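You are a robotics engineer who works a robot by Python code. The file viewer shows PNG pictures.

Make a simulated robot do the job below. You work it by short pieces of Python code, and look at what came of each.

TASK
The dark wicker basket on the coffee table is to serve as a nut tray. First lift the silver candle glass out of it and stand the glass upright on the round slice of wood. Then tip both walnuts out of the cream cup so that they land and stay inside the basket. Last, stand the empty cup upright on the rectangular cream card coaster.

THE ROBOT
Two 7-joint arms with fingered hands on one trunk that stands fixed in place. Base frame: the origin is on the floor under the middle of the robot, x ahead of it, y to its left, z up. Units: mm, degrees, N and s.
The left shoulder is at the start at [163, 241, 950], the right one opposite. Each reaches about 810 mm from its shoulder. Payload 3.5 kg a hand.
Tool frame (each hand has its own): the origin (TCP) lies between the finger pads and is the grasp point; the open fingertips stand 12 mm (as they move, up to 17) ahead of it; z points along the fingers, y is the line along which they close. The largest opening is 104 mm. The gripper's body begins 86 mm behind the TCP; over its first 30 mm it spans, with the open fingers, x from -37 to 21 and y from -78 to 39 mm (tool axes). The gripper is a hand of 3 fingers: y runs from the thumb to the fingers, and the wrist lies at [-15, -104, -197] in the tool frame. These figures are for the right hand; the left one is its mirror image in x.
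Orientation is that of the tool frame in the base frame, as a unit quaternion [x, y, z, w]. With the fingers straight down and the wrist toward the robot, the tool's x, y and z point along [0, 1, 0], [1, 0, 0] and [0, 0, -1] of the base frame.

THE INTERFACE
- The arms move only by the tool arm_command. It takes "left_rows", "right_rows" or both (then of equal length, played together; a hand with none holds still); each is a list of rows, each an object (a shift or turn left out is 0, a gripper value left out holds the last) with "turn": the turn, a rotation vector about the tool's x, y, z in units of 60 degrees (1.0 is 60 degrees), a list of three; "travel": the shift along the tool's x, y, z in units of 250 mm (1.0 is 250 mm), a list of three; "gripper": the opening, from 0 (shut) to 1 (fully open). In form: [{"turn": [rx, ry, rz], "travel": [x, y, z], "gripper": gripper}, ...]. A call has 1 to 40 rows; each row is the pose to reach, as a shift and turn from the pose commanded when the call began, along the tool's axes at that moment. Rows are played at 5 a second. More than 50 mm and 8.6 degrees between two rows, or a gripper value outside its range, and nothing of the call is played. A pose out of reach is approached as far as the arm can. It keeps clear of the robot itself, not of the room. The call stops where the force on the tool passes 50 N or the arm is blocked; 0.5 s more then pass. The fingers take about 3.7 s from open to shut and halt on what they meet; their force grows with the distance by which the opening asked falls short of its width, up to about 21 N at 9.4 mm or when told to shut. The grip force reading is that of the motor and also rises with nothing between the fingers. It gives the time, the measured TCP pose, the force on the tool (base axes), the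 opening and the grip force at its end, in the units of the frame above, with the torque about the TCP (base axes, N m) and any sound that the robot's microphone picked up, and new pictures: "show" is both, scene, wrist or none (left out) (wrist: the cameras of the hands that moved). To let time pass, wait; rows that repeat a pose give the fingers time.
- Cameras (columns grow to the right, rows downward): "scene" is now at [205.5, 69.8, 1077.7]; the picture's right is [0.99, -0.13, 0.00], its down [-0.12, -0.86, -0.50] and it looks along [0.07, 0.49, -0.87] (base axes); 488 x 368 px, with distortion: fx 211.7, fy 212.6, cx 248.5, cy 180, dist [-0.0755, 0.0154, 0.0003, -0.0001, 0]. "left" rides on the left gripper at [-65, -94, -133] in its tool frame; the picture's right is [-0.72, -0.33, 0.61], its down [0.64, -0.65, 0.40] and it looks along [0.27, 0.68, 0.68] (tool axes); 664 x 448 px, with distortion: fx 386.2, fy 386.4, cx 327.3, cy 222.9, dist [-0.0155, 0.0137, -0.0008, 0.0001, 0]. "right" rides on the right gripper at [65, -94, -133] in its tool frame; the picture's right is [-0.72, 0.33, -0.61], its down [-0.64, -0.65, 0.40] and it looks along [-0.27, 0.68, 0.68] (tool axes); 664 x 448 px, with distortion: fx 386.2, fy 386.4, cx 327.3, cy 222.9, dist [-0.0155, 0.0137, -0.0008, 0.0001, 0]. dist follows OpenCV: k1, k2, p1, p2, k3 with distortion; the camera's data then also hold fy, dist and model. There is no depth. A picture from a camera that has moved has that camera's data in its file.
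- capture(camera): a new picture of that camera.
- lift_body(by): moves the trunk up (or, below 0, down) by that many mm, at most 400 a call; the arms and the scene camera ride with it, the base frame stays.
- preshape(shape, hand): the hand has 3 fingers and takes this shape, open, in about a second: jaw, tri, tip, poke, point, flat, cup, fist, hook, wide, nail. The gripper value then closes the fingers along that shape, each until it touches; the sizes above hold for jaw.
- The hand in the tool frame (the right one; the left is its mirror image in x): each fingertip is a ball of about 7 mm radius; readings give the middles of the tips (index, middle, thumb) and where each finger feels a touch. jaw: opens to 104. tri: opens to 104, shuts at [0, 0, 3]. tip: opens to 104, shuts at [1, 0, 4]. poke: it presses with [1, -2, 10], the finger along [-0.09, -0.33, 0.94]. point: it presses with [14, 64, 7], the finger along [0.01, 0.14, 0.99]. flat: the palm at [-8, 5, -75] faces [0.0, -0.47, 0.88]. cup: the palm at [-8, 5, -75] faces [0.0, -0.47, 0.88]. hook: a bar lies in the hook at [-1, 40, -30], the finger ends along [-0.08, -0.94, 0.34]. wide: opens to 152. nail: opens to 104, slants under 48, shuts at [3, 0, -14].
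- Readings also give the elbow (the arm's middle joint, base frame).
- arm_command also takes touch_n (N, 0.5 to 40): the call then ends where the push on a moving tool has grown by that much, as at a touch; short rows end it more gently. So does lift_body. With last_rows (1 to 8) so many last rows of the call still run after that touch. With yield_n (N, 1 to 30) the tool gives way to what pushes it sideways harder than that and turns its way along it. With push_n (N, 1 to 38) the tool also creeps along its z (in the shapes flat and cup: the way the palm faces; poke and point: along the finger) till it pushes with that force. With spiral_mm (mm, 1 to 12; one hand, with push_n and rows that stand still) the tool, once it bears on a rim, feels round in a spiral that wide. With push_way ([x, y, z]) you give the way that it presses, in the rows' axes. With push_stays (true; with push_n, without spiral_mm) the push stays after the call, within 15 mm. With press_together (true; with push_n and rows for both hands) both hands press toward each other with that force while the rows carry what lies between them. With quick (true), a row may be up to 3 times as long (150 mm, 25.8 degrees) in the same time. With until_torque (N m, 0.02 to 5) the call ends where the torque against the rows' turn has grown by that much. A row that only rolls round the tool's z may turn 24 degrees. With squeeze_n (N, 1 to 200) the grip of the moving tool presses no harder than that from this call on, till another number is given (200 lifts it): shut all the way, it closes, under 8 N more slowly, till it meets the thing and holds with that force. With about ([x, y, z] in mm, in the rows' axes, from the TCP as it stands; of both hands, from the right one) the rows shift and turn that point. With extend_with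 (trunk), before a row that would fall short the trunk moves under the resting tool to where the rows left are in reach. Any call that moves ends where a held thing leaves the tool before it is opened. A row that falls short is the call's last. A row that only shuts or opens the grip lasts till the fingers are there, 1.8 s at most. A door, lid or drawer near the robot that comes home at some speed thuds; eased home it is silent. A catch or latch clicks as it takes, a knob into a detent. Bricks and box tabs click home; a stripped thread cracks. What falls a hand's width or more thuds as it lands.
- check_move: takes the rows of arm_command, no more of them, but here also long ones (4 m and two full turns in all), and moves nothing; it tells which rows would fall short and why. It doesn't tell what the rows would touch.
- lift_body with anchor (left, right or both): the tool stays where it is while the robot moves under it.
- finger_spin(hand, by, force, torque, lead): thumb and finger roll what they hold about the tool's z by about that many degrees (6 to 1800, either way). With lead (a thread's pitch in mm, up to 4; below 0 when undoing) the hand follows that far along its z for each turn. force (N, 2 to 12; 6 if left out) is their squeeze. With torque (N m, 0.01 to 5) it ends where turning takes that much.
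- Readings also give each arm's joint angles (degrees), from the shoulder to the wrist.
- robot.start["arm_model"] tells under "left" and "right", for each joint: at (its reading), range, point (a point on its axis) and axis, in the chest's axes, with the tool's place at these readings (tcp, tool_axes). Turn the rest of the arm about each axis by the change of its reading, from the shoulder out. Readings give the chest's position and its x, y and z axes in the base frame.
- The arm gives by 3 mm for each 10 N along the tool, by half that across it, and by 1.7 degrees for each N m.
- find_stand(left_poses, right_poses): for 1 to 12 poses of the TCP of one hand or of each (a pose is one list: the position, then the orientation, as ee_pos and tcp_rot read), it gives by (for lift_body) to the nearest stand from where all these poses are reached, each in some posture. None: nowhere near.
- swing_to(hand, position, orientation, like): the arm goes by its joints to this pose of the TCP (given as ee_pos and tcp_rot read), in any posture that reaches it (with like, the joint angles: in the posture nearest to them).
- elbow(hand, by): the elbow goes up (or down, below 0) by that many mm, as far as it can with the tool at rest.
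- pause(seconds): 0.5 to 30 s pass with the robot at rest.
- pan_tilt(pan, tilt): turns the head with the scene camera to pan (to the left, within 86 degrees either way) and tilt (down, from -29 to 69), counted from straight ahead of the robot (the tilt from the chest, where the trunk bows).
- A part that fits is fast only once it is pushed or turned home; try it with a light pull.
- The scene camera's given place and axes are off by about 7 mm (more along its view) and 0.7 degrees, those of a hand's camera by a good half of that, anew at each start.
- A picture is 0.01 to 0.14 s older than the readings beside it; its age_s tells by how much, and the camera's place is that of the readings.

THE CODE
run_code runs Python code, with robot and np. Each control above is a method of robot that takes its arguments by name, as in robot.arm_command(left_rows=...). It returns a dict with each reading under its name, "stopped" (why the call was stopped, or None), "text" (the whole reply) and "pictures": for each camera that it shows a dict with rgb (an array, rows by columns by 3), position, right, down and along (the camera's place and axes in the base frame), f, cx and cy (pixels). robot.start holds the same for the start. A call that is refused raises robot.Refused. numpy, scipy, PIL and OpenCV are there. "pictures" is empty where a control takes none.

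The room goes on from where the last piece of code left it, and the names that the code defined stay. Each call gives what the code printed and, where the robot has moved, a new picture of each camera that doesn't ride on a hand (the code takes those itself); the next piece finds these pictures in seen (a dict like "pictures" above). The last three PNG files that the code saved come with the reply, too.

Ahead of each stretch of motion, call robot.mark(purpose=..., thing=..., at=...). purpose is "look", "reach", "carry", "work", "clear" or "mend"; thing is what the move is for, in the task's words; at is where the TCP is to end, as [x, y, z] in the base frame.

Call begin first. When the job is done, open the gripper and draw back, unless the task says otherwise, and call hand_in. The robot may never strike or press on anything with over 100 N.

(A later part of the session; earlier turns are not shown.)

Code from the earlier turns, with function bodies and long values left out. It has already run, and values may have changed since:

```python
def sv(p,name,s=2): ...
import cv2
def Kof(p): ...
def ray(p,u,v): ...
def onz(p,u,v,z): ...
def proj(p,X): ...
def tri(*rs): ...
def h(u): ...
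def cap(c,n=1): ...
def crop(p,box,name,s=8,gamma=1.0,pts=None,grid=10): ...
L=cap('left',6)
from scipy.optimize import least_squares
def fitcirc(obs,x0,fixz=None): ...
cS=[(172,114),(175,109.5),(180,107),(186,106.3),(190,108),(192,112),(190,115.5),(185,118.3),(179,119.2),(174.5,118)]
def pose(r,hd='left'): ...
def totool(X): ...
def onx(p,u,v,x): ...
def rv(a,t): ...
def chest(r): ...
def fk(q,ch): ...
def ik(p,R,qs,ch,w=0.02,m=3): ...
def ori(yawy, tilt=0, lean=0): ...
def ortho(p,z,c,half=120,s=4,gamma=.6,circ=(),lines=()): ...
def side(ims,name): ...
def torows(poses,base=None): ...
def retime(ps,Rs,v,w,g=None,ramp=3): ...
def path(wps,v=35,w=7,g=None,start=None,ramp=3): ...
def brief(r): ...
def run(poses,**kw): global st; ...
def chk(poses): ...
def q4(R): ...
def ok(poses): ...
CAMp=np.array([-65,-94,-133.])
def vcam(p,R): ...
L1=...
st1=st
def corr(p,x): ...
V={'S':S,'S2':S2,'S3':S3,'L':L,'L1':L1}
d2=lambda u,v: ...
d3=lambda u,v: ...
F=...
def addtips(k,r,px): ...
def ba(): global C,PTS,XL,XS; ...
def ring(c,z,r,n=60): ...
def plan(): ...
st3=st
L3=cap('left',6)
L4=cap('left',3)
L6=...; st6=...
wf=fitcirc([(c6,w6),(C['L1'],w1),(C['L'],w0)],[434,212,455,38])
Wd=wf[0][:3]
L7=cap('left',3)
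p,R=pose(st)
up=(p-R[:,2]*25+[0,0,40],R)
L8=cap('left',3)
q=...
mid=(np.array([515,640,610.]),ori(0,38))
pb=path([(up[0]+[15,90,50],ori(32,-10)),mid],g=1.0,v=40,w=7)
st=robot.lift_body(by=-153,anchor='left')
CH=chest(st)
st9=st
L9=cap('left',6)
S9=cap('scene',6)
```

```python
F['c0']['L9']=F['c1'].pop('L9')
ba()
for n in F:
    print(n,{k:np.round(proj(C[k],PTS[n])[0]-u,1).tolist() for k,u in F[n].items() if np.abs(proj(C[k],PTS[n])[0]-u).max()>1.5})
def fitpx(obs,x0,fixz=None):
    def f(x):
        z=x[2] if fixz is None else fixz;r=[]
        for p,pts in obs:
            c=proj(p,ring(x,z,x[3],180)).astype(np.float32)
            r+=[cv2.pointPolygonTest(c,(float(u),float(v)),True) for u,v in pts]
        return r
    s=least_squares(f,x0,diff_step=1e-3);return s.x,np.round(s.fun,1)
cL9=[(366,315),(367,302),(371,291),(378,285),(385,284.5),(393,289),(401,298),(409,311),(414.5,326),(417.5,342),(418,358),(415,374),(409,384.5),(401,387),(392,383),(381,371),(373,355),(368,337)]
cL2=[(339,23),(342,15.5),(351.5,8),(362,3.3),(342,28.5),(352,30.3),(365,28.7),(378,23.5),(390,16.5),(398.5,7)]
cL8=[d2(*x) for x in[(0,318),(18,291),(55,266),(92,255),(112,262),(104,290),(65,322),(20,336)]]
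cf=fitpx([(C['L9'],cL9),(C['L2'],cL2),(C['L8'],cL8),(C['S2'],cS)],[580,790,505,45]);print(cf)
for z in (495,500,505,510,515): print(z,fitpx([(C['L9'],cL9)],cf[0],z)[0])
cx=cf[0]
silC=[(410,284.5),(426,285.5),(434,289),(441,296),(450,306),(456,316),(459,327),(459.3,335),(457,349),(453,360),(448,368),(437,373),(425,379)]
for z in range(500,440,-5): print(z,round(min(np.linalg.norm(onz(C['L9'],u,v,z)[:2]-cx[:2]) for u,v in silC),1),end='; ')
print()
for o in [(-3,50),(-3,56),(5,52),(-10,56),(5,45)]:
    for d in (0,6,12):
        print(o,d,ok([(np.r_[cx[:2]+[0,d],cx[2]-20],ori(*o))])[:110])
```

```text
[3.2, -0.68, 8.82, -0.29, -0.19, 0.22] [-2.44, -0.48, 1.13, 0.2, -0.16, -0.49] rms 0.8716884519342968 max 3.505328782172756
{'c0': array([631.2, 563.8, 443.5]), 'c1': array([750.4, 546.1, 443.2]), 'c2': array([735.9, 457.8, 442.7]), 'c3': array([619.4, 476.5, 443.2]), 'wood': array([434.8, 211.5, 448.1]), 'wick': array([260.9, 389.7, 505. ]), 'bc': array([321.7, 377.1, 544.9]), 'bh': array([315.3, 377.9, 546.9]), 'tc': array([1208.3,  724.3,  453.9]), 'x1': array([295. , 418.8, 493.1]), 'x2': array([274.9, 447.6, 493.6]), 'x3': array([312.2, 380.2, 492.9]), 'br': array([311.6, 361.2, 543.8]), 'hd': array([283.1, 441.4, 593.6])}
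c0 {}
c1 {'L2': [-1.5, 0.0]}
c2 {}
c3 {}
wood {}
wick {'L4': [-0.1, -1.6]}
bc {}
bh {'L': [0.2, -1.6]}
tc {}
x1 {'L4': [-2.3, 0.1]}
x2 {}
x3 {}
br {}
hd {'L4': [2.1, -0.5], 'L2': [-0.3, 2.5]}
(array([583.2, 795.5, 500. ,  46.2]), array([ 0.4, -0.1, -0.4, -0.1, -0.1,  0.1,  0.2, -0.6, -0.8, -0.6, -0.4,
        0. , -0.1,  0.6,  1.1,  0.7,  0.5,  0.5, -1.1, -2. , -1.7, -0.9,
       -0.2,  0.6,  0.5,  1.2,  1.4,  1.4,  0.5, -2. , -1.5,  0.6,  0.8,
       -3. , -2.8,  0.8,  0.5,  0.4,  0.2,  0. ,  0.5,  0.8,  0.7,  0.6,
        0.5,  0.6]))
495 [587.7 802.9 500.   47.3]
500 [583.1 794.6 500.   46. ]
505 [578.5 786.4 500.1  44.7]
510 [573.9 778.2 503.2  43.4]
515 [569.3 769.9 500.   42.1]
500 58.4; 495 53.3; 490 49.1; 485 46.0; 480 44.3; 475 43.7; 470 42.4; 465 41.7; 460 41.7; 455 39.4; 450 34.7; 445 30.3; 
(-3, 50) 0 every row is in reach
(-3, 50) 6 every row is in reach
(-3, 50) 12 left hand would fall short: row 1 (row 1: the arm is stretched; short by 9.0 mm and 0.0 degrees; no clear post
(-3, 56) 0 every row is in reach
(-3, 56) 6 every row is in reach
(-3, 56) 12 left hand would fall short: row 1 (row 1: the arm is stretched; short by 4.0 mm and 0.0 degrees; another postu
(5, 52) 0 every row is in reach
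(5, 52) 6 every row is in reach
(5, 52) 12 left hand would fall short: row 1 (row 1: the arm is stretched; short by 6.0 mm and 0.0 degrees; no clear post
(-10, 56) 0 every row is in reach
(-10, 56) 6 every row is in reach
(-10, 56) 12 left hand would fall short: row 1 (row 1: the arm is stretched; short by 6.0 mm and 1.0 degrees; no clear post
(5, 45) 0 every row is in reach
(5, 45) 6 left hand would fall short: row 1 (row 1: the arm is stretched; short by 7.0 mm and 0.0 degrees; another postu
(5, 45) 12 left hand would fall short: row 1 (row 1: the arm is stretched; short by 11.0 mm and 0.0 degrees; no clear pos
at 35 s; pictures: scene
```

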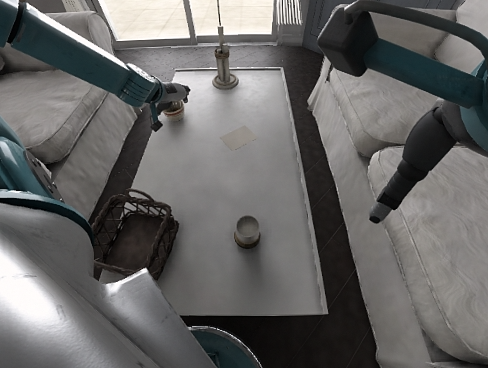

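```python
e1=np.array([np.cos(np.radians(34)),np.sin(np.radians(34)),0]);e2=np.array([-e1[1],e1[0],0])
BC=np.array([208,402,0.])
def box(a,b): return [BC+a*e1+b*e2,BC+a*e1-b*e2,BC-a*e1-b*e2,BC-a*e1+b*e2,BC+a*e1+b*e2]
side([ortho(C['S9'],546,(208,400),150,2.2,lines=[box(78,78)]),ortho(C['S9'],446,(208,400),150,2.2,lines=[box(78,78)])],'a.png')
side([ortho(C['S2'],546,(208,400),150,2.2,lines=[box(78,78)]),ortho(C['L2'],546,(208,400),150,2.2,lines=[box(78,78)])],'b.png')
CHs={'low':chest(st9),'mid':chest(robot.start),'high':chest(st1)}
qg,e=ik(np.array([583,795,481.]),ori(0,54),np.array(st['left_joint angles']),CHs['low'],m=0);print(qg,e)
for nm in CHs:
  for yaw in (0,-30,-56,-100):
    q=np.array([-10,50,0,110,20,-40,0.]);out=[]
    for t in np.linspace(54,-62,9):
        q,e=ik(np.array([208,402,610-(54-t)*.3]),ori(yaw,t),q,CHs[nm]);out.append((q.copy(),e))
    print(nm,yaw,'err',np.round([o[1] for o in out]),out[0][0],out[4][0],out[-1][0])
```

```text
[ 61.9  57.5 -55.8  31.  -15.7 -10.7  45.1] 0.0650168212262085
low 0 err [ 47.  61.  57.  38.  10.  22.  58.  97. 137.] [-63.   32.  -14.7 141.  -96.3 -76.5  60.9] [ -63.   128.6  -59.   141.   -81.  -107.5  164.6] [ -63.   116.9  -52.8  128.3 -108.8 -101.6  169. ]
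low -30 err [49. 68. 22. 10.  0.  0.  0.  0.  0.] [ -63.    -8.9   22.   141.  -161.   -13.8  117.9] [-57.6  13.7  64.2 137.  -74.5  62.  112. ] [-42.5  48.7  40.1  92.6 -44.7  91.4 125. ]
low -56 err [0. 0. 0. 0. 0. 0. 0. 0. 0.] [-63.  -10.1  49.3 134.2 -43.8  50.1   8.3] [-63.   27.8  64.4 132.9 -67.8  67.2  94. ] [-58.4  75.4  36.3  93.7 -37.3  87.  108.4]
low -100 err [0. 0. 0. 0. 0. 0. 0. 0. 0.] [-63.   19.2  56.  118.2 -42.   77.2  -4.3] [-63.   45.6  65.1 132.2 -71.3  83.1  73.4] [-63.   97.2  38.9 104.8 -54.2  90.  106.7]
mid 0 err [20. 37. 39. 22.  0. 19. 39.  0.  0.] [-55.2  30.8 -13.6 141.  -80.4 -72.8  48.5] [-60.8 126.2 -47.9 139.1 -69.6 -92.7 163.3] [  67.6   91.3 -144.    88.2   41.5   76.6   66.1]
mid -30 err [  0.   7.   7.   0.   0.  12.  55. 100. 144.] [-63.   77.4 -28.4 139.  -85.1 -91.3  66. ] [-60.8 134.6 -51.7 131.7 -84.5 -87.5 154.3] [ -63.   131.4  -47.3  123.1 -106.2  -81.4  169. ]
mid -56 err [0. 0. 0. 0. 0. 0. 0. 0. 2.] [-63.   -0.6  39.1 129.1 -43.9  39.5   2.4] [-63.   36.6  52.7 127.1 -73.2  58.4  94.9] [-63.  108.4   0.6  82.    1.4  76.5  76.4]
mid -100 err [0. 0. 0. 0. 0. 0. 0. 0. 1.] [-63.   27.7  45.8 112.6 -42.5  68.8  -8.4] [-63.   55.   52.3 125.  -75.1  74.1  73.1] [-63.  133.1   0.9  91.4 -17.5  69.5  75.3]
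high 0 err [0. 0. 0. 0. 0. 0. 0. 0. 0.] [-42.5  27.6 -15.3 125.9 -68.  -68.1  42.9] [-63.   40.7  21.9 123.3  28.6 -13.   19.8] [-21.7  32.1  27.   62.2 124.4 -82.6 -56.7]
high -30 err [ 0.  0.  0.  0.  0. 25. 71.  1.  0.] [-49.6  55.9 -24.6 121.4 -81.  -64.   62.7] [-58.8 109.9 -27.3 115.8 -85.3 -47.9 154.3] [  53.    60.4 -139.8   48.7   33.5   87.3   75.3]
high -56 err [  0.   0.   0.   0.   0.  29.  74. 120. 165.] [-43.9  75.9 -40.2 113.3 -96.5 -65.3  77.8] [ -59.6  116.7  -25.5  110.4 -106.5  -42.3  158.5] [-63.  124.  -18.2 118.9 -95.3 -25.3 169. ]
high -100 err [ 0.  0.  0.  0.  0.  4. 31. 62. 95.] [-63.   83.5 -12.2  96.1  33.5  56.5 -72.1] [-63.  130.3 -19.9 105.9  41.5  35.9 -17.4] [-63.  128.8   0.   97.7 -22.7  51.9  77.6]
at 35 s; pictures: a.png, b.png
```

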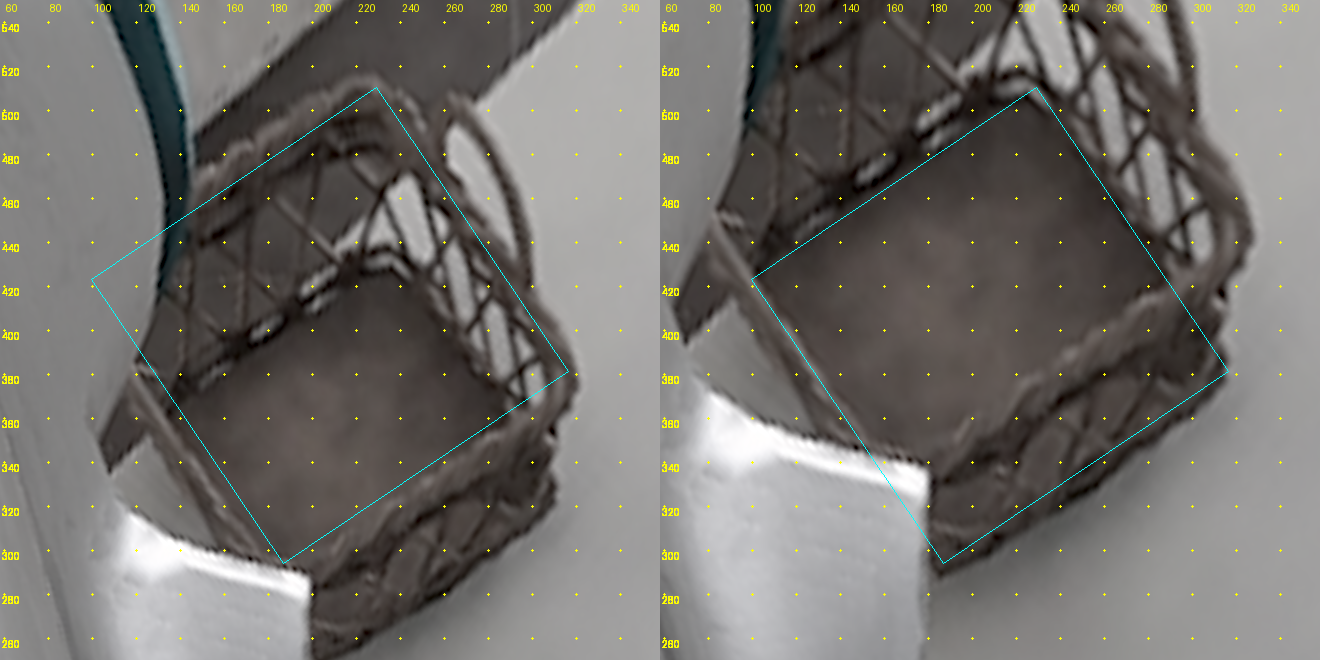

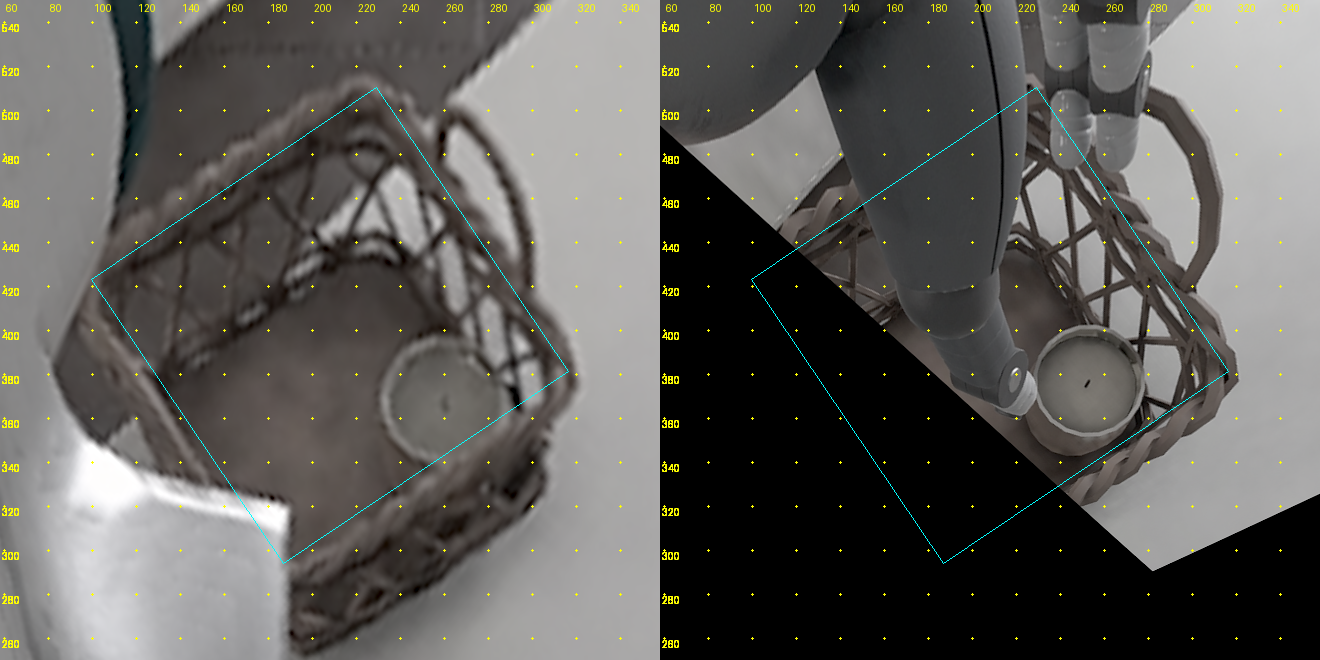

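```python
import time
BC=np.array([205,401,0.]); Gc=np.array([583,795,481.]); Rc=ori(0,54)
def dirv(a): return np.array([np.cos(np.radians(a)),np.sin(np.radians(a)),0])
def pourpose(yaw,az,th,lip,Rc=Rc,lip_t=None):
    d=dirv(az); lt=Rc.T@(d*46+[0,0,19]) if lip_t is None else lip_t
    R=rv([0,0,1],yaw)@rv(np.cross([0,0,1],d),th)@Rc
    return (np.array(lip)-R@lt,R)
t0=time.time()
for az in (70,90,110):
    for y0,y1 in [(-100,-100),(-80,-80),(-60,-60),(-60,-20),(-45,-45),(-45,0),(-80,-30)]:
        seq=[(Gc,Rc),(Gc+[-20,-30,100],Rc)]
        pp=[pourpose(y0+(y1-y0)*th/112,az,th,BC+dirv(az+y0)*30*(1-th/112)+[0,0,660-120*th/112]) for th in np.linspace(0,112,15)]
        seq+=path([(np.array([330,520,660.]),ori(y0*.8,54)),pp[0]],start=seq[-1],v=50,w=8.5,ramp=1)+pp[1:]
        print(az,y0,y1,len(seq),ok(seq)[:170])
print(time.time()-t0)
```

```text
70 -100 -100 29 left hand would fall short: row 22, 23, 24, 25, 26, 27, 28, 29 (row 22: joint 2, 4 at its end (1 is at the shoulder); short by 4.0 mm and 10.0 degrees; another posture of
70 -80 -80 28 left hand would fall short: row 20, 21, 22, 23, 24, 25, 26, 27, 28 (row 20: joint 4 at its end (1 is at the shoulder); short by 3.0 mm and 9.0 degrees; another posture of
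70 -60 -60 27 left hand would fall short: row 17, 18, 19, 20, 21, 22, 23, 24, 25, 26, 27 (row 17: joint 4 at its end (1 is at the shoulder); short by 3.0 mm and 9.0 degrees; another po
70 -60 -20 27 left hand would fall short: row 16, 17, 18, 19, 20, 21, 22, 23, 24, 25, 26, 27 (row 16: joint 4 at its end (1 is at the shoulder); short by 4.0 mm and 9.0 degrees; anothe
70 -45 -45 27 left hand would fall short: row 10, 11, 12, 13, 14, 15, 16, 17, 18, 19, 20, 21, 22, 23, 24, 25, 26, 27 (row 10: joint 4 at its end (1 is at the shoulder); short by 22.0 m
70 -45 0 27 left hand would fall short: row 10, 11, 12, 13, 14, 15, 16, 17, 18, 19, 20, 21, 22, 23, 24, 25, 26, 27 (row 10: joint 4 at its end (1 is at the shoulder); short by 22.0 m
70 -80 -30 28 left hand would fall short: row 18, 19, 20, 21, 22, 23, 24, 25, 26, 27, 28 (row 18: joint 4 at its end (1 is at the shoulder); short by 3.0 mm and 5.0 degrees; another po
90 -100 -100 30 every row is in reach
90 -80 -80 28 every row is in reach
90 -60 -60 27 left hand would fall short: row 24, 25, 26, 27 (row 24: joint 2, 7 at its end (1 is at the shoulder); short by 4.0 mm and 6.0 degrees; another posture of the arm reaches 
90 -60 -20 27 left hand would fall short: row 16, 17, 18, 19, 20, 24, 25, 26, 27 (row 16: joint 4 at its end (1 is at the shoulder); short by 3.0 mm and 4.0 degrees; another posture of
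90 -45 -45 27 left hand would fall short: row 10, 11, 12, 13, 14, 15, 16, 17, 18, 19, 24, 25, 26, 27 (row 10: joint 4 at its end (1 is at the shoulder); short by 23.0 mm and 1.0 degree
90 -45 0 27 left hand would fall short: row 10, 11, 12, 13, 14, 15, 16, 17, 18, 19, 20, 21, 22, 23, 24, 25, 26, 27 (row 10: joint 4 at its end (1 is at the shoulder); short by 23.0 m
90 -80 -30 28 every row is in reach
110 -100 -100 30 every row is in reach
110 -80 -80 28 every row is in reach
110 -60 -60 27 left hand would fall short: row 25, 26, 27 (row 25: joint 1, 7 at its end (1 is at the shoulder); short by 7.0 mm and 6.0 degrees; another posture of the arm reaches the 
110 -60 -20 27 left hand would fall short: row 24, 25, 26, 27 (row 24: joint 1, 6, 7 at its end (1 is at the shoulder); short by 3.0 mm and 3.0 degrees; another posture of the arm reach
110 -45 -45 27 left hand would fall short: row 10, 11, 12, 13, 14, 15, 25, 26, 27 (row 10: joint 4 at its end (1 is at the shoulder); short by 23.0 mm and 1.0 degrees; another posture o
110 -45 0 27 left hand would fall short: row 10, 11, 12, 13, 14, 15, 16, 17, 18, 19, 24, 25, 26, 27 (row 10: joint 4 at its end (1 is at the shoulder); short by 23.0 mm and 1.0 degree
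110 -80 -30 28 every row is in reach
29.92154335975647
at 35 s; pictures: scene
```

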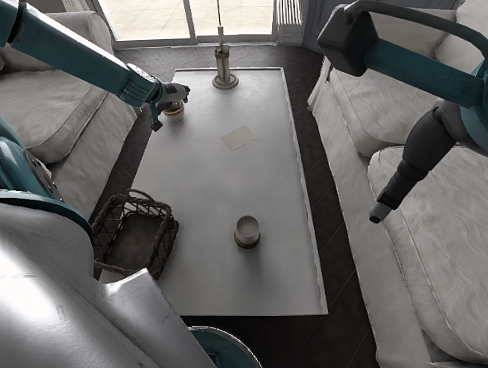

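```python
p0,R0=pose(robot.start)
for n,s,s3,l in [('thumbIP',(77.5,51.5),d3(434,297),(391.5,407.5)),('PIP',(139.3,17),d3(568,215),(287,179)),('DIP',(149.5,32.3),d3(583,242),(312.3,196)),('tMCP',(69,21),d3(431,240),(295,366))]:
    X,e=tri(ray(C['S2'],*s),ray(C['S3'],*s3),ray(C['L'],*l),ray(C['L'],*l),ray(C['L'],*l)); print(n,totool(X),e)
def onx2(p,r,u,v,x):
    P_,R_=pose(r);o,d=ray(p,u,v);o=R_.T@(o-P_);d=R_.T@d;return o+d*(x-o[0])/d[0]
for x in (-9,-12):
    print([onx2(corr(a,XL),b,*u,x) for a,b,u in[(L,robot.start,(391.5,407.5)),(L1,st1,(386,398.5)),(L3,st3,(383,393)),(L6,st6,d2(757,766))]])
print('S2 IP',onx2(C['S2'],robot.start,77.5,51.5,-9),'tip',onx2(C['S2'],robot.start,80.3,66.5,0),'mcp',onx2(C['S2'],robot.start,69,21,0))
print('mid PIP',onx2(C['S2'],robot.start,144,6.5,2),'DIP',onx2(C['S2'],robot.start,150.5,27,3))
def cupR(z): return np.interp(z,[442,450,461,500],[28,33,41.5,46])
zz=np.linspace(442,500,59)
def dist(X): 
    r=np.linalg.norm(X[:2]);return np.min(np.hypot(r-cupR(zz),X[2]-zz))
for tilt in (48,54,60,66):
    for zg_ in (478,482,486,490):
        R=ori(0,tilt);T=np.array([0,-1,zg_]);y=cupR(zg_-2)+7.3
        tip=np.array([0,-y,2.5]);ip=np.array([0,-y+2,-17]);mcp=np.array([0,-y+9,-47])
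        d=[dist(T+R@(a+(b-a)*t))-r for a,b,r in[(tip,ip,7.3),(ip,mcp,8.5)] for t in (0,.25,.5,.75)]
        print(tilt,zg_,np.round(d,1))
```

```text
thumbIP [-11.7 -54.8 -20.9] [1.0, 1.3, 0.2, 0.2, 0.2]
PIP [-17.5  44.3 -36.8] [0.6, 0.7, 0.1, 0.1, 0.1]
DIP [-15.2  52.5 -13.1] [0.4, 0.6, 0.3, 0.3, 0.3]
tMCP [ -4.6 -42.3 -51.7] [0.7, 1.1, 0.1, 0.1, 0.1]
[array([ -9. , -53. , -14.8]), array([ -9. , -49.9, -14.9]), array([ -9. , -48.8, -16.4]), array([ -9. , -45.8, -13.6])]
[array([-12. , -55.2, -21.3]), array([-12. , -52.2, -21.3]), array([-12. , -51.2, -22.8]), array([-12. , -48.4, -20. ])]
S2 IP [ -9.  -53.8 -19.2] tip [  0.  -60.2   2.3] mcp [  0.  -42.3 -51. ]
mid PIP [  2.   63.7 -42.6] DIP [  3.   64.3 -13.9]
48 478 [-0.1 -0.9 -1.4 -1.7 -2.9 -3.3 -3.1 -0.3]
48 482 [-0.1 -0.9 -1.4 -1.7 -2.9 -3.4 -1.8  2.6]
48 486 [-0.1 -0.9 -1.4 -1.7 -2.9 -2.6  1.2  6.1]
48 490 [-0.1 -0.9 -1.4 -1.7 -2.6  0.2  4.7  9.8]
54 478 [-0.1 -0.8 -1.3 -1.4 -2.4 -2.5 -1.7 -0. ]
54 482 [-0.1 -0.8 -1.3 -1.4 -2.4 -2.5 -1.6  1.7]
54 486 [-0.1 -0.8 -1.3 -1.4 -2.5 -2.4  0.2  4.5]
54 490 [-0.1 -0.9 -1.3 -1.4 -2.4 -0.7  3.2  7.8]
60 478 [-0.1 -0.8 -1.1 -1.1 -2.  -1.6 -0.5  1.5]
60 482 [-0.1 -0.8 -1.2 -1.1 -2.  -1.7 -0.5  1.8]
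60 486 [-0.1 -0.8 -1.2 -1.2 -2.  -1.7 -0.1  3.5]
60 490 [-0.1 -0.8 -1.2 -1.2 -2.  -1.1  2.   6.1]
66 478 [-0.1 -0.8 -1.  -0.9 -1.5 -0.9  0.7  3.1]
66 482 [-0.1 -0.8 -1.  -0.9 -1.6 -0.9  0.6  3. ]
66 486 [-0.1 -0.8 -1.  -0.9 -1.6 -1.   0.6  3.4]
66 490 [-0.1 -0.8 -1.  -0.9 -1.6 -1.   1.4  5. ]
at 35 s; pictures: none, as the robot has not moved
```

```python
Rc=ori(-1,56); Gc=np.array([583,801,482.])
robot.mark(purpose="reach",thing="cream cup",at=Gc.tolist())
prec=(Gc+[-2,-66,28],Rc)
pa=path([prec],g=1.0,v=30,w=5);print(ok(pa+[(Gc,Rc)]))
run(pa); st10=st
L10=cap('left',6); c10=corr(L10,XL); crop(c10,(0,0,664,448),'a.png',2,0.8,grid=50)
u,v=proj(c10,np.r_[cx[:2],478])[0];u=int(u);v=int(v)
crop(c10,(u-90,v-100,u+90,v+100),'b.png',6,0.8,pts=ring(cx,cx[2],cx[3]))
```

```text
every row is in reach
stopped None t 37.0
left_ee_pos: [580.8, 732.8, 507.9]
left_tcp_rot: [0.629, 0.621, 0.332, -0.329]
left_contact_force: [-0.7, -0.1, 0.1]
left_ft_torque: [0.01, 0.01, -0.01]
left_grip_width: 103.1
left_finger_force: 0.1
left_fingertips: [[-5.9, 53.8, 4.2], [11.5, 59.0, 4.6], [-0.4, -60.4, 2.6]]
left_joint angles: [34.2, 60.6, -18.7, 66.5, -6.5, -31.9, 19.4]
left_elbow: [229.5, 501.2, 743.1]
left joints allow a turn about the tool's z of: [80.0, -80.0]
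trunk travel left (down, up): [0.0, 754.0]
chest position: [170.3, -0.2, 905.4]
chest axes: [[0.8803, 0.0, -0.4744], [0.0, 1.0, 0.0], [0.4744, 0.0, 0.8803]]
at 37 s; pictures: scene, a.png, b.png
```

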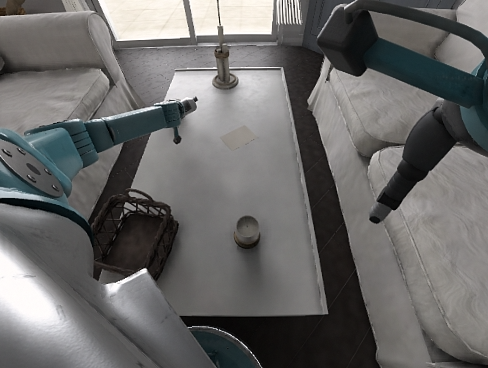

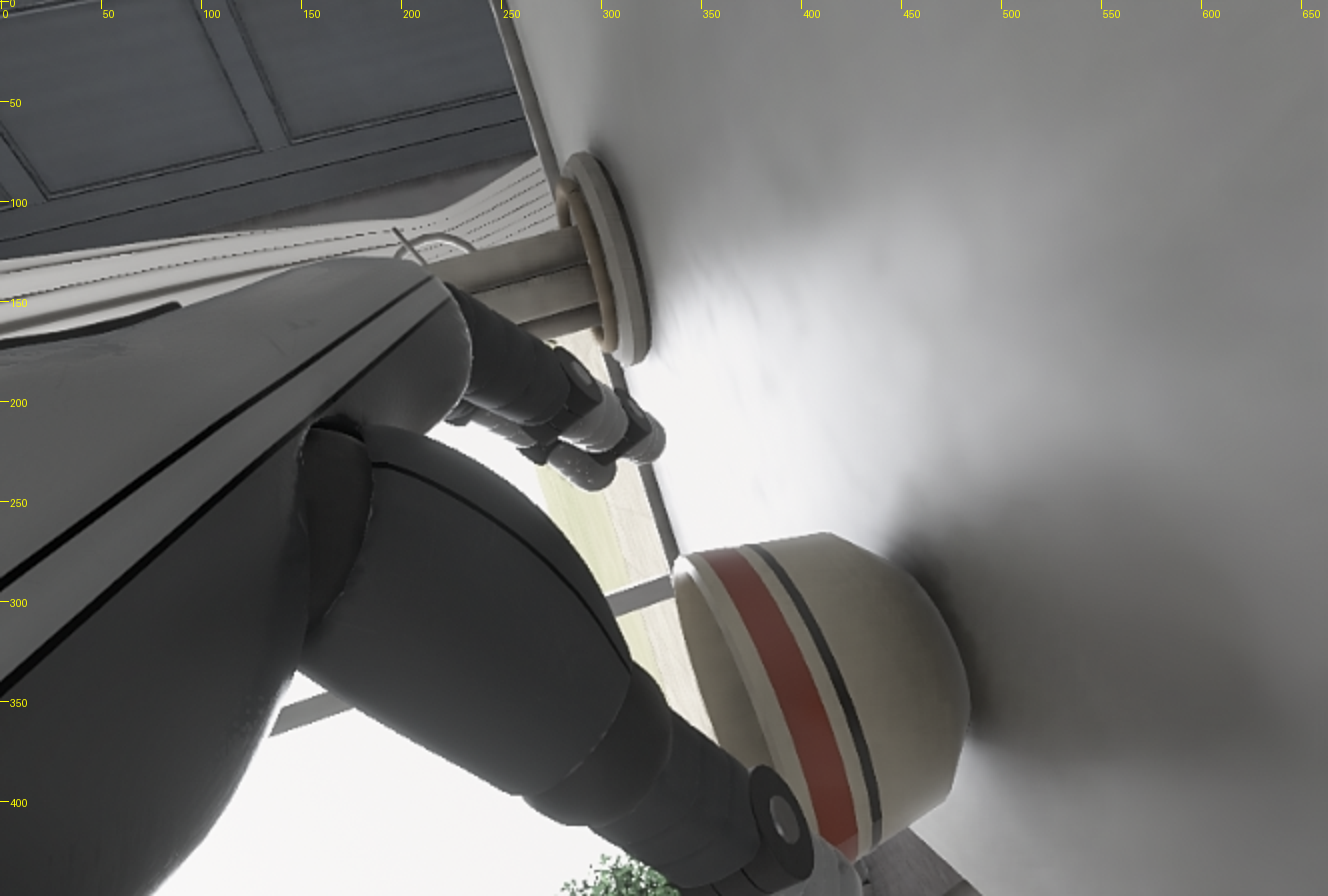

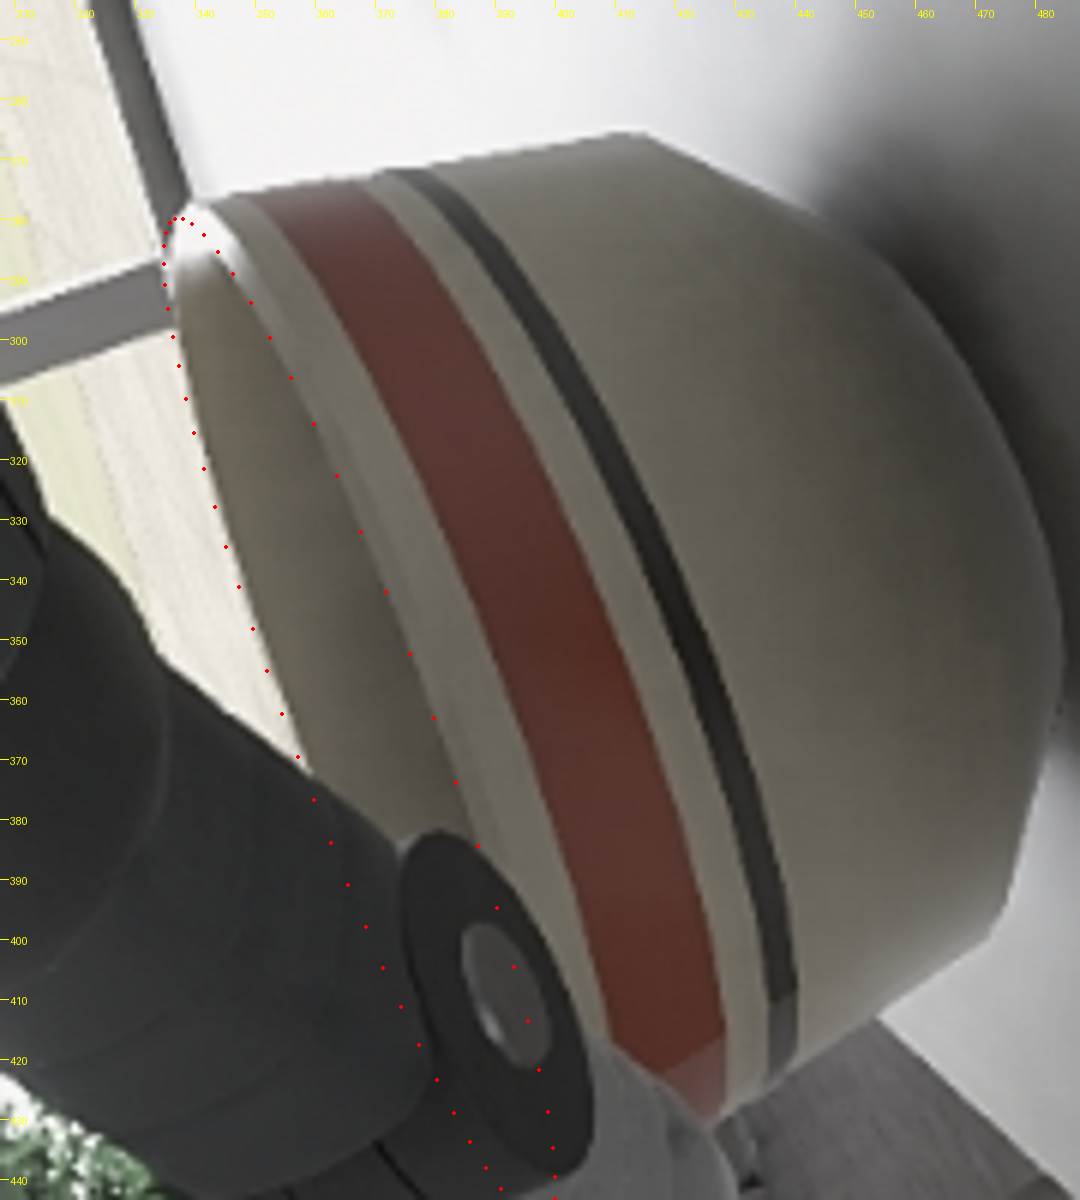

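```python
dl10=[(376,272.5),(385,280),(396,295),(406,313),(415,333),(423,353),(430,375),(435,394),(438,410),(438,420)]
dl9=[(409,285.8),(415,290),(422,298.5),(428,309),(433,321),(436,333),(437.3,346),(436.3,359),(433,370),(428.5,376)]
dl2=[(347.5,41),(355,42.5),(365,41.7),(375,39),(385,34),(394,28),(399,23.5)]
a=fitpx([(c10,dl10),(C['L9'],dl9)],[583,795,482,44]);print(a)
b=fitpx([(c10,dl10),(C['L9'],dl9),(C['L2'],dl2)],[583,795,482,44]);print(b)
r10=[(336.5,286),(339,278.5),(346,283),(354,298),(365,322),(376,351),(386,380),(339,307),(347,337),(357,366)]
c=fitpx([(c10,r10),(C['L9'],cL9)],[583,795,500,46]);print(c)
cc=a[0]
sil=[(345,276),(375,271.7),(400,267),(412,265.3),(420,268),(440,277.5),(455,287),(467,301),(477,319),(483,338),(484.5,356),(481,372),(476,393),(472,400),(455,411.5),(440,422),(428,429.5)]
from scipy.interpolate import interp1d
sp=interp1d(np.arange(len(sil)),np.array(sil),axis=0)(np.linspace(0,len(sil)-1,100))
for z in range(500,436,-4): print(z,round(min(np.linalg.norm(onz(c10,u,v,z)[:2]-cc[:2]) for u,v in sp),1),end='; ')
print()
for o in [(-1,56),(-4,54),(3,54),(-1,60)]:
    for d in (6,9,12):
        R=ori(*o);fw=dirv(o[0]+90)
        print(o,d,ok([(np.r_[cc[:2],482]+fw*d+R[:,1]*1.5,R)])[:110])
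```

```text
(array([583.8, 796.5, 478.5,  44.4]), array([ 0.1, -0.2, -0.3, -0.2,  0.2,  0.2,  0.5,  0.4, -0.3, -0.5,  0. ,
       -0. ,  0.2,  0.2, -0.2, -0.3, -0.2,  0.1,  0.1,  0.4]))
(array([584.2, 797.3, 478.4,  44.5]), array([-0.1, -0.3, -0.5, -0.4, -0. ,  0. ,  0.3,  0.2, -0.5, -0.7, -0.2,
       -0.3, -0.1, -0.2, -0.5, -0.6, -0.5, -0.2, -0.1,  0.4,  0.4,  1.2,
        1.4,  1.5,  2.1,  2. ,  1.1]))
(array([584.1, 796.2, 499. ,  46.3]), array([ 0.8, -0.3, -1.6, -0.5,  0.1,  1. ,  1.3,  0.1, -0.2, -0. ,  0.1,
       -0.3, -0.4,  0.2,  0.4,  0.7,  0.7, -0.1, -0.4, -0.3, -0.1,  0. ,
       -0.5, -0.1,  0.5,  0.2,  0. ,  0.1]))
500 57.7; 496 47.9; 492 46.5; 488 46.1; 484 45.2; 480 44.3; 476 43.8; 472 43.1; 468 42.4; 464 41.7; 460 41.0; 456 40.4; 452 37.7; 448 34.1; 444 30.2; 440 26.0; 
(-1, 56) 6 every row is in reach
(-1, 56) 9 every row is in reach
(-1, 56) 12 every row is in reach
(-4, 54) 6 every row is in reach
(-4, 54) 9 every row is in reach
(-4, 54) 12 every row is in reach
(3, 54) 6 every row is in reach
(3, 54) 9 every row is in reach
(3, 54) 12 every row is in reach
(-1, 60) 6 every row is in reach
(-1, 60) 9 every row is in reach
(-1, 60) 12 every row is in reach
at 37 s; pictures: scene
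```

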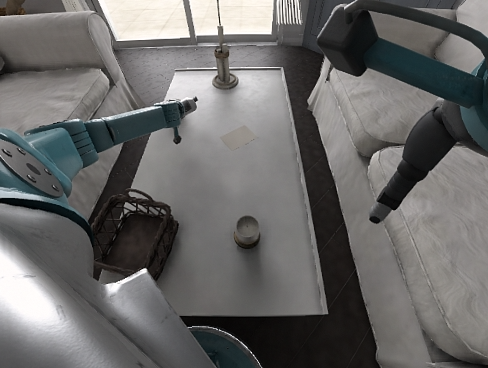

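```python
Gc=np.array([585.3,804.5,481.])
robot.mark(purpose="reach",thing="cream cup",at=Gc.tolist())
st=robot.preshape(shape='wide',hand='left');brief(st)
pa=path([(Gc+[0,-25,4],Rc),(Gc,Rc)],g=0.8,v=14,ramp=3);print(len(pa),ok(pa))
run(pa); st11=st
L11=cap('left',4); c11=corr(L11,XL); crop(c11,(0,0,664,448),'a.png',2,0.8,grid=50,pts=ring(cc,cc[2],cc[3]))
```

```text
stopped None t 37.9
left_ee_pos: [580.7, 732.9, 508.1]
left_tcp_rot: [0.629, 0.621, 0.332, -0.329]
left_contact_force: [0.4, -0.6, -0.1]
left_ft_torque: [-0.01, -0.01, 0.0]
left_grip_width: 150.2
left_finger_force: 0.1
left_fingertips: [[-5.6, 81.5, -13.6], [11.6, 82.3, -11.9], [0.0, -82.5, -13.7]]
left_joint angles: [34.1, 60.7, -18.7, 66.6, -6.6, -31.9, 19.6]
left_elbow: [229.5, 501.2, 743.1]
trunk travel left (down, up): [0.0, 754.0]
chest position: [170.3, -0.2, 905.4]
chest axes: [[0.8803, 0.0, -0.4744], [0.0, 1.0, 0.0], [0.4744, 0.0, 0.8803]]
8 every row is in reach
stopped None t 39.8
left_ee_pos: [584.8, 804.4, 483.3]
left_tcp_rot: [0.629, 0.618, 0.336, -0.33]
left_contact_force: [0.3, -0.8, 0.7]
left_ft_torque: [-0.01, 0.01, -0.01]
left_grip_width: 123.2
left_finger_force: 0.1
left_fingertips: [[-5.5, 67.1, -2.7], [11.4, 68.3, -0.7], [0.5, -68.1, -3.3]]
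left_joint angles: [59.3, 50.5, -24.9, 22.5, -12.2, -3.9, 10.9]
left_elbow: [313.4, 469.9, 737.8]
left joints allow a turn about the tool's z of: [0.0, 0.0]
trunk travel left (down, up): [0.0, 754.0]
chest position: [170.5, -0.3, 905.3]
chest axes: [[0.8802, 0.0001, -0.4747], [-0.0001, 1.0, 0.0001], [0.4747, 0.0, 0.8802]]
at 40 s; pictures: scene, a.png
```

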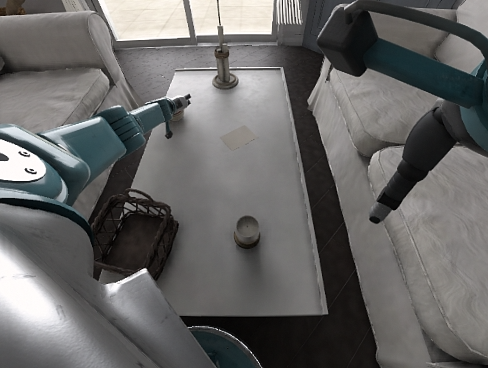

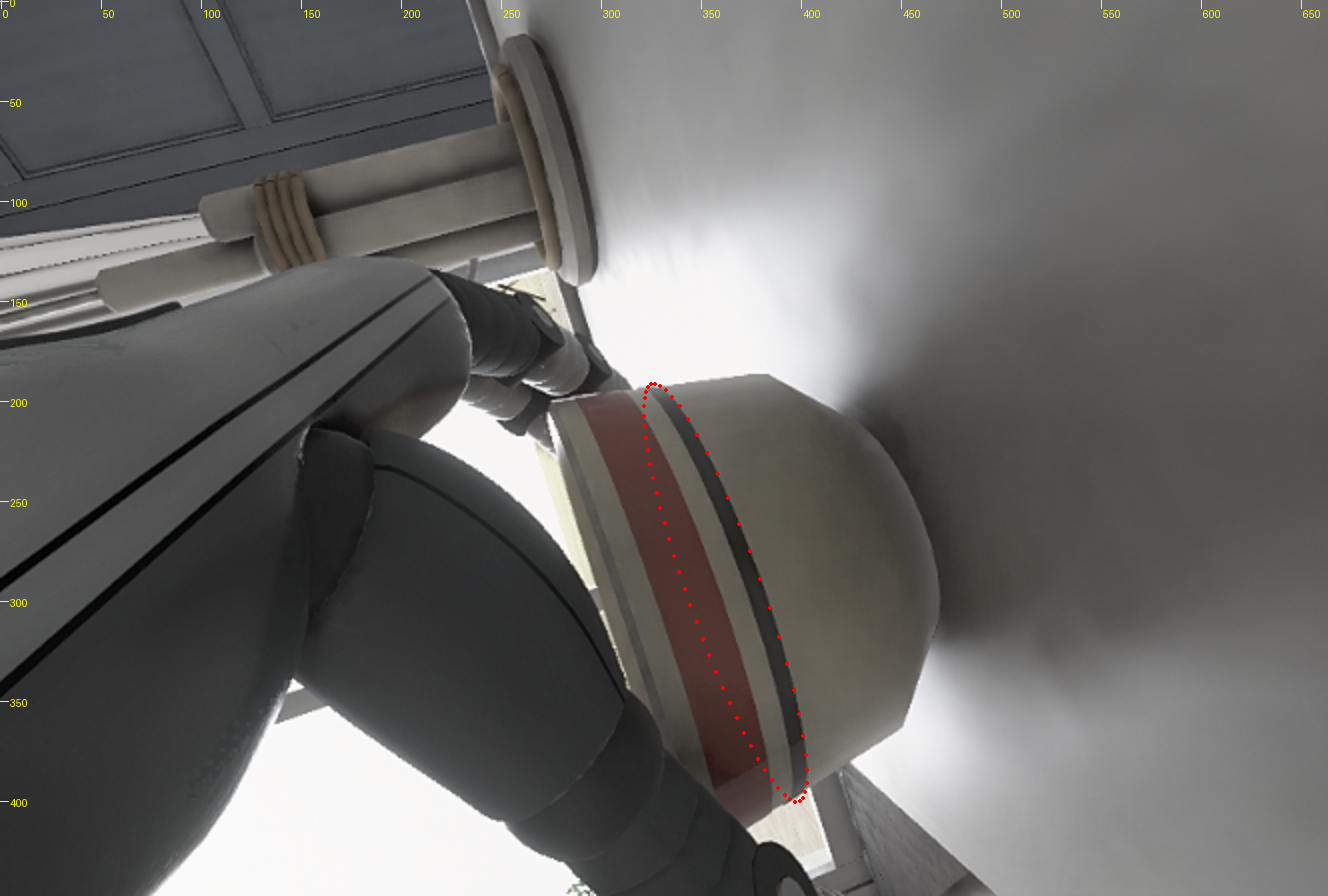

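```python
st=robot.arm_command(left_rows=[{'gripper':0.0}],squeeze_n=15);brief(st); st12=st
L12=cap('left',4); c12=corr(L12,XL); crop(c12,(0,0,664,448),'a.png',2,0.8,grid=50,pts=ring(cc,cc[2],cc[3]))
```

```text
stopped None t 42.1
left_ee_pos: [584.4, 804.8, 483.3]
left_tcp_rot: [0.629, 0.619, 0.337, -0.33]
left_contact_force: [0.5, -0.2, 0.3]
left_mean force: [-0.15, -0.17, 0.08]
left_ft_torque: [0.02, -0.02, 0.03]
left_grip_width: 85.7
left_finger_force: 14.9
left_fingertips: [[-5.8, 47.1, 3.5], [10.2, 44.8, 3.4], [0.3, -52.3, 2.4]]
left_touch: [[-6.3, 43.9, -4.5], [10.8, 40.8, 1.8], [-1.1, -42.1, -28.2]]
left_joint angles: [59.2, 50.5, -24.6, 22.5, -12.4, -3.9, 10.9]
left_elbow: [313.4, 469.9, 737.8]
left joints allow a turn about the tool's z of: [0.0, 0.0]
trunk travel left (down, up): [0.0, 754.0]
chest position: [170.3, -0.2, 905.4]
chest axes: [[0.8803, 0.0, -0.4745], [0.0, 1.0, -0.0001], [0.4745, 0.0, 0.8803]]
at 42 s; pictures: scene, a.png
```

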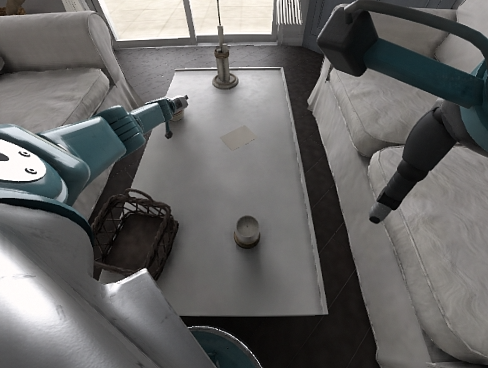

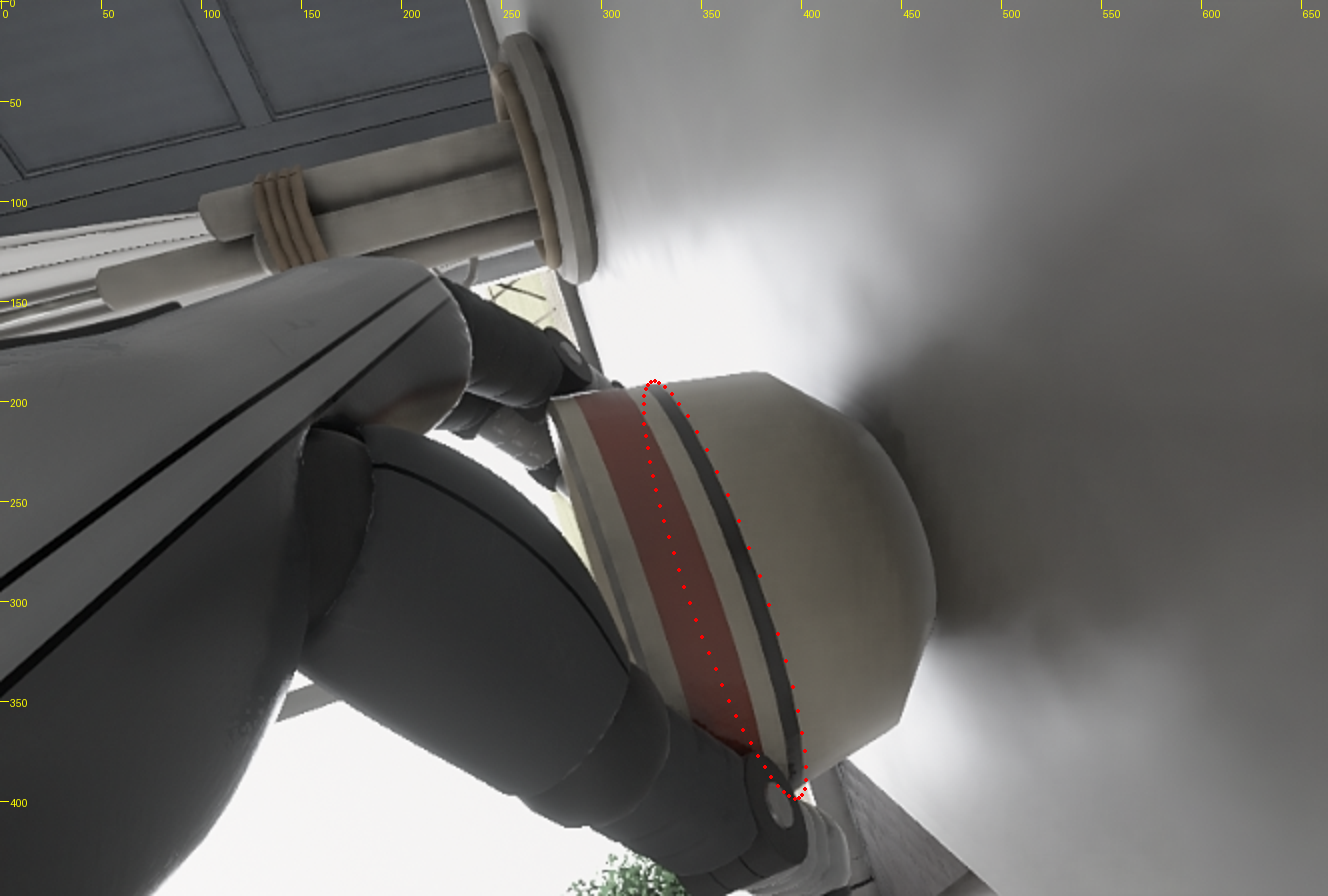

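```python
pC,RC=pose(st)
cup_t=RC.T@(np.array([585,797.3,499.])-pC); up_t=RC.T@np.array([0,0,1.])
robot.mark(purpose="carry",thing="cream cup",at=[200,402,650])
pa=path([(pC+[-3,-4,25],RC),(pC+[-35,-45,90],RC)],v=16,ramp=4);print(ok(pa))
run(pa+[pa[-1]]*2,squeeze_n=19); st13=st
def cupring(r,dz,rad):
    p,R=pose(r);return (ring([585,797.3],499+dz,rad)-pC)@RC@R.T+p
L13=cap('left',4); crop(corr(L13,XL),(0,0,664,448),'a.png',2,0.8,grid=50,pts=cupring(st,-20.5,44.4))
```

```text
every row is in reach
stopped None t 44.6
left_ee_pos: [548.9, 759.9, 571.7]
left_tcp_rot: [0.629, 0.619, 0.336, -0.33]
left_contact_force: [-0.4, 0.1, -1.1]
left_mean force: [0.1, 0.02, -1.8]
left_ft_torque: [0.0, -0.03, 0.02]
left_grip_width: 87.0
left_finger_force: 18.8
left_fingertips: [[-7.7, 48.3, 4.1], [10.4, 46.0, 3.5], [0.3, -52.3, 2.4]]
left_touch: [[-7.1, 44.5, -4.9], [9.5, 42.4, 3.6], [-0.9, -39.7, -28.6]]
left_joint angles: [23.0, 80.1, -22.8, 77.3, -0.4, -32.5, 35.8]
left_elbow: [206.4, 538.4, 836.0]
left joints allow a turn about the tool's z of: [10.0, -120.0]
trunk travel left (down, up): [0.0, 754.0]
chest position: [169.1, -0.4, 907.6]
chest axes: [[0.8813, -0.0001, -0.4726], [0.0, 1.0, -0.0001], [0.4726, 0.0001, 0.8813]]
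at 45 s; pictures: scene, a.png
```

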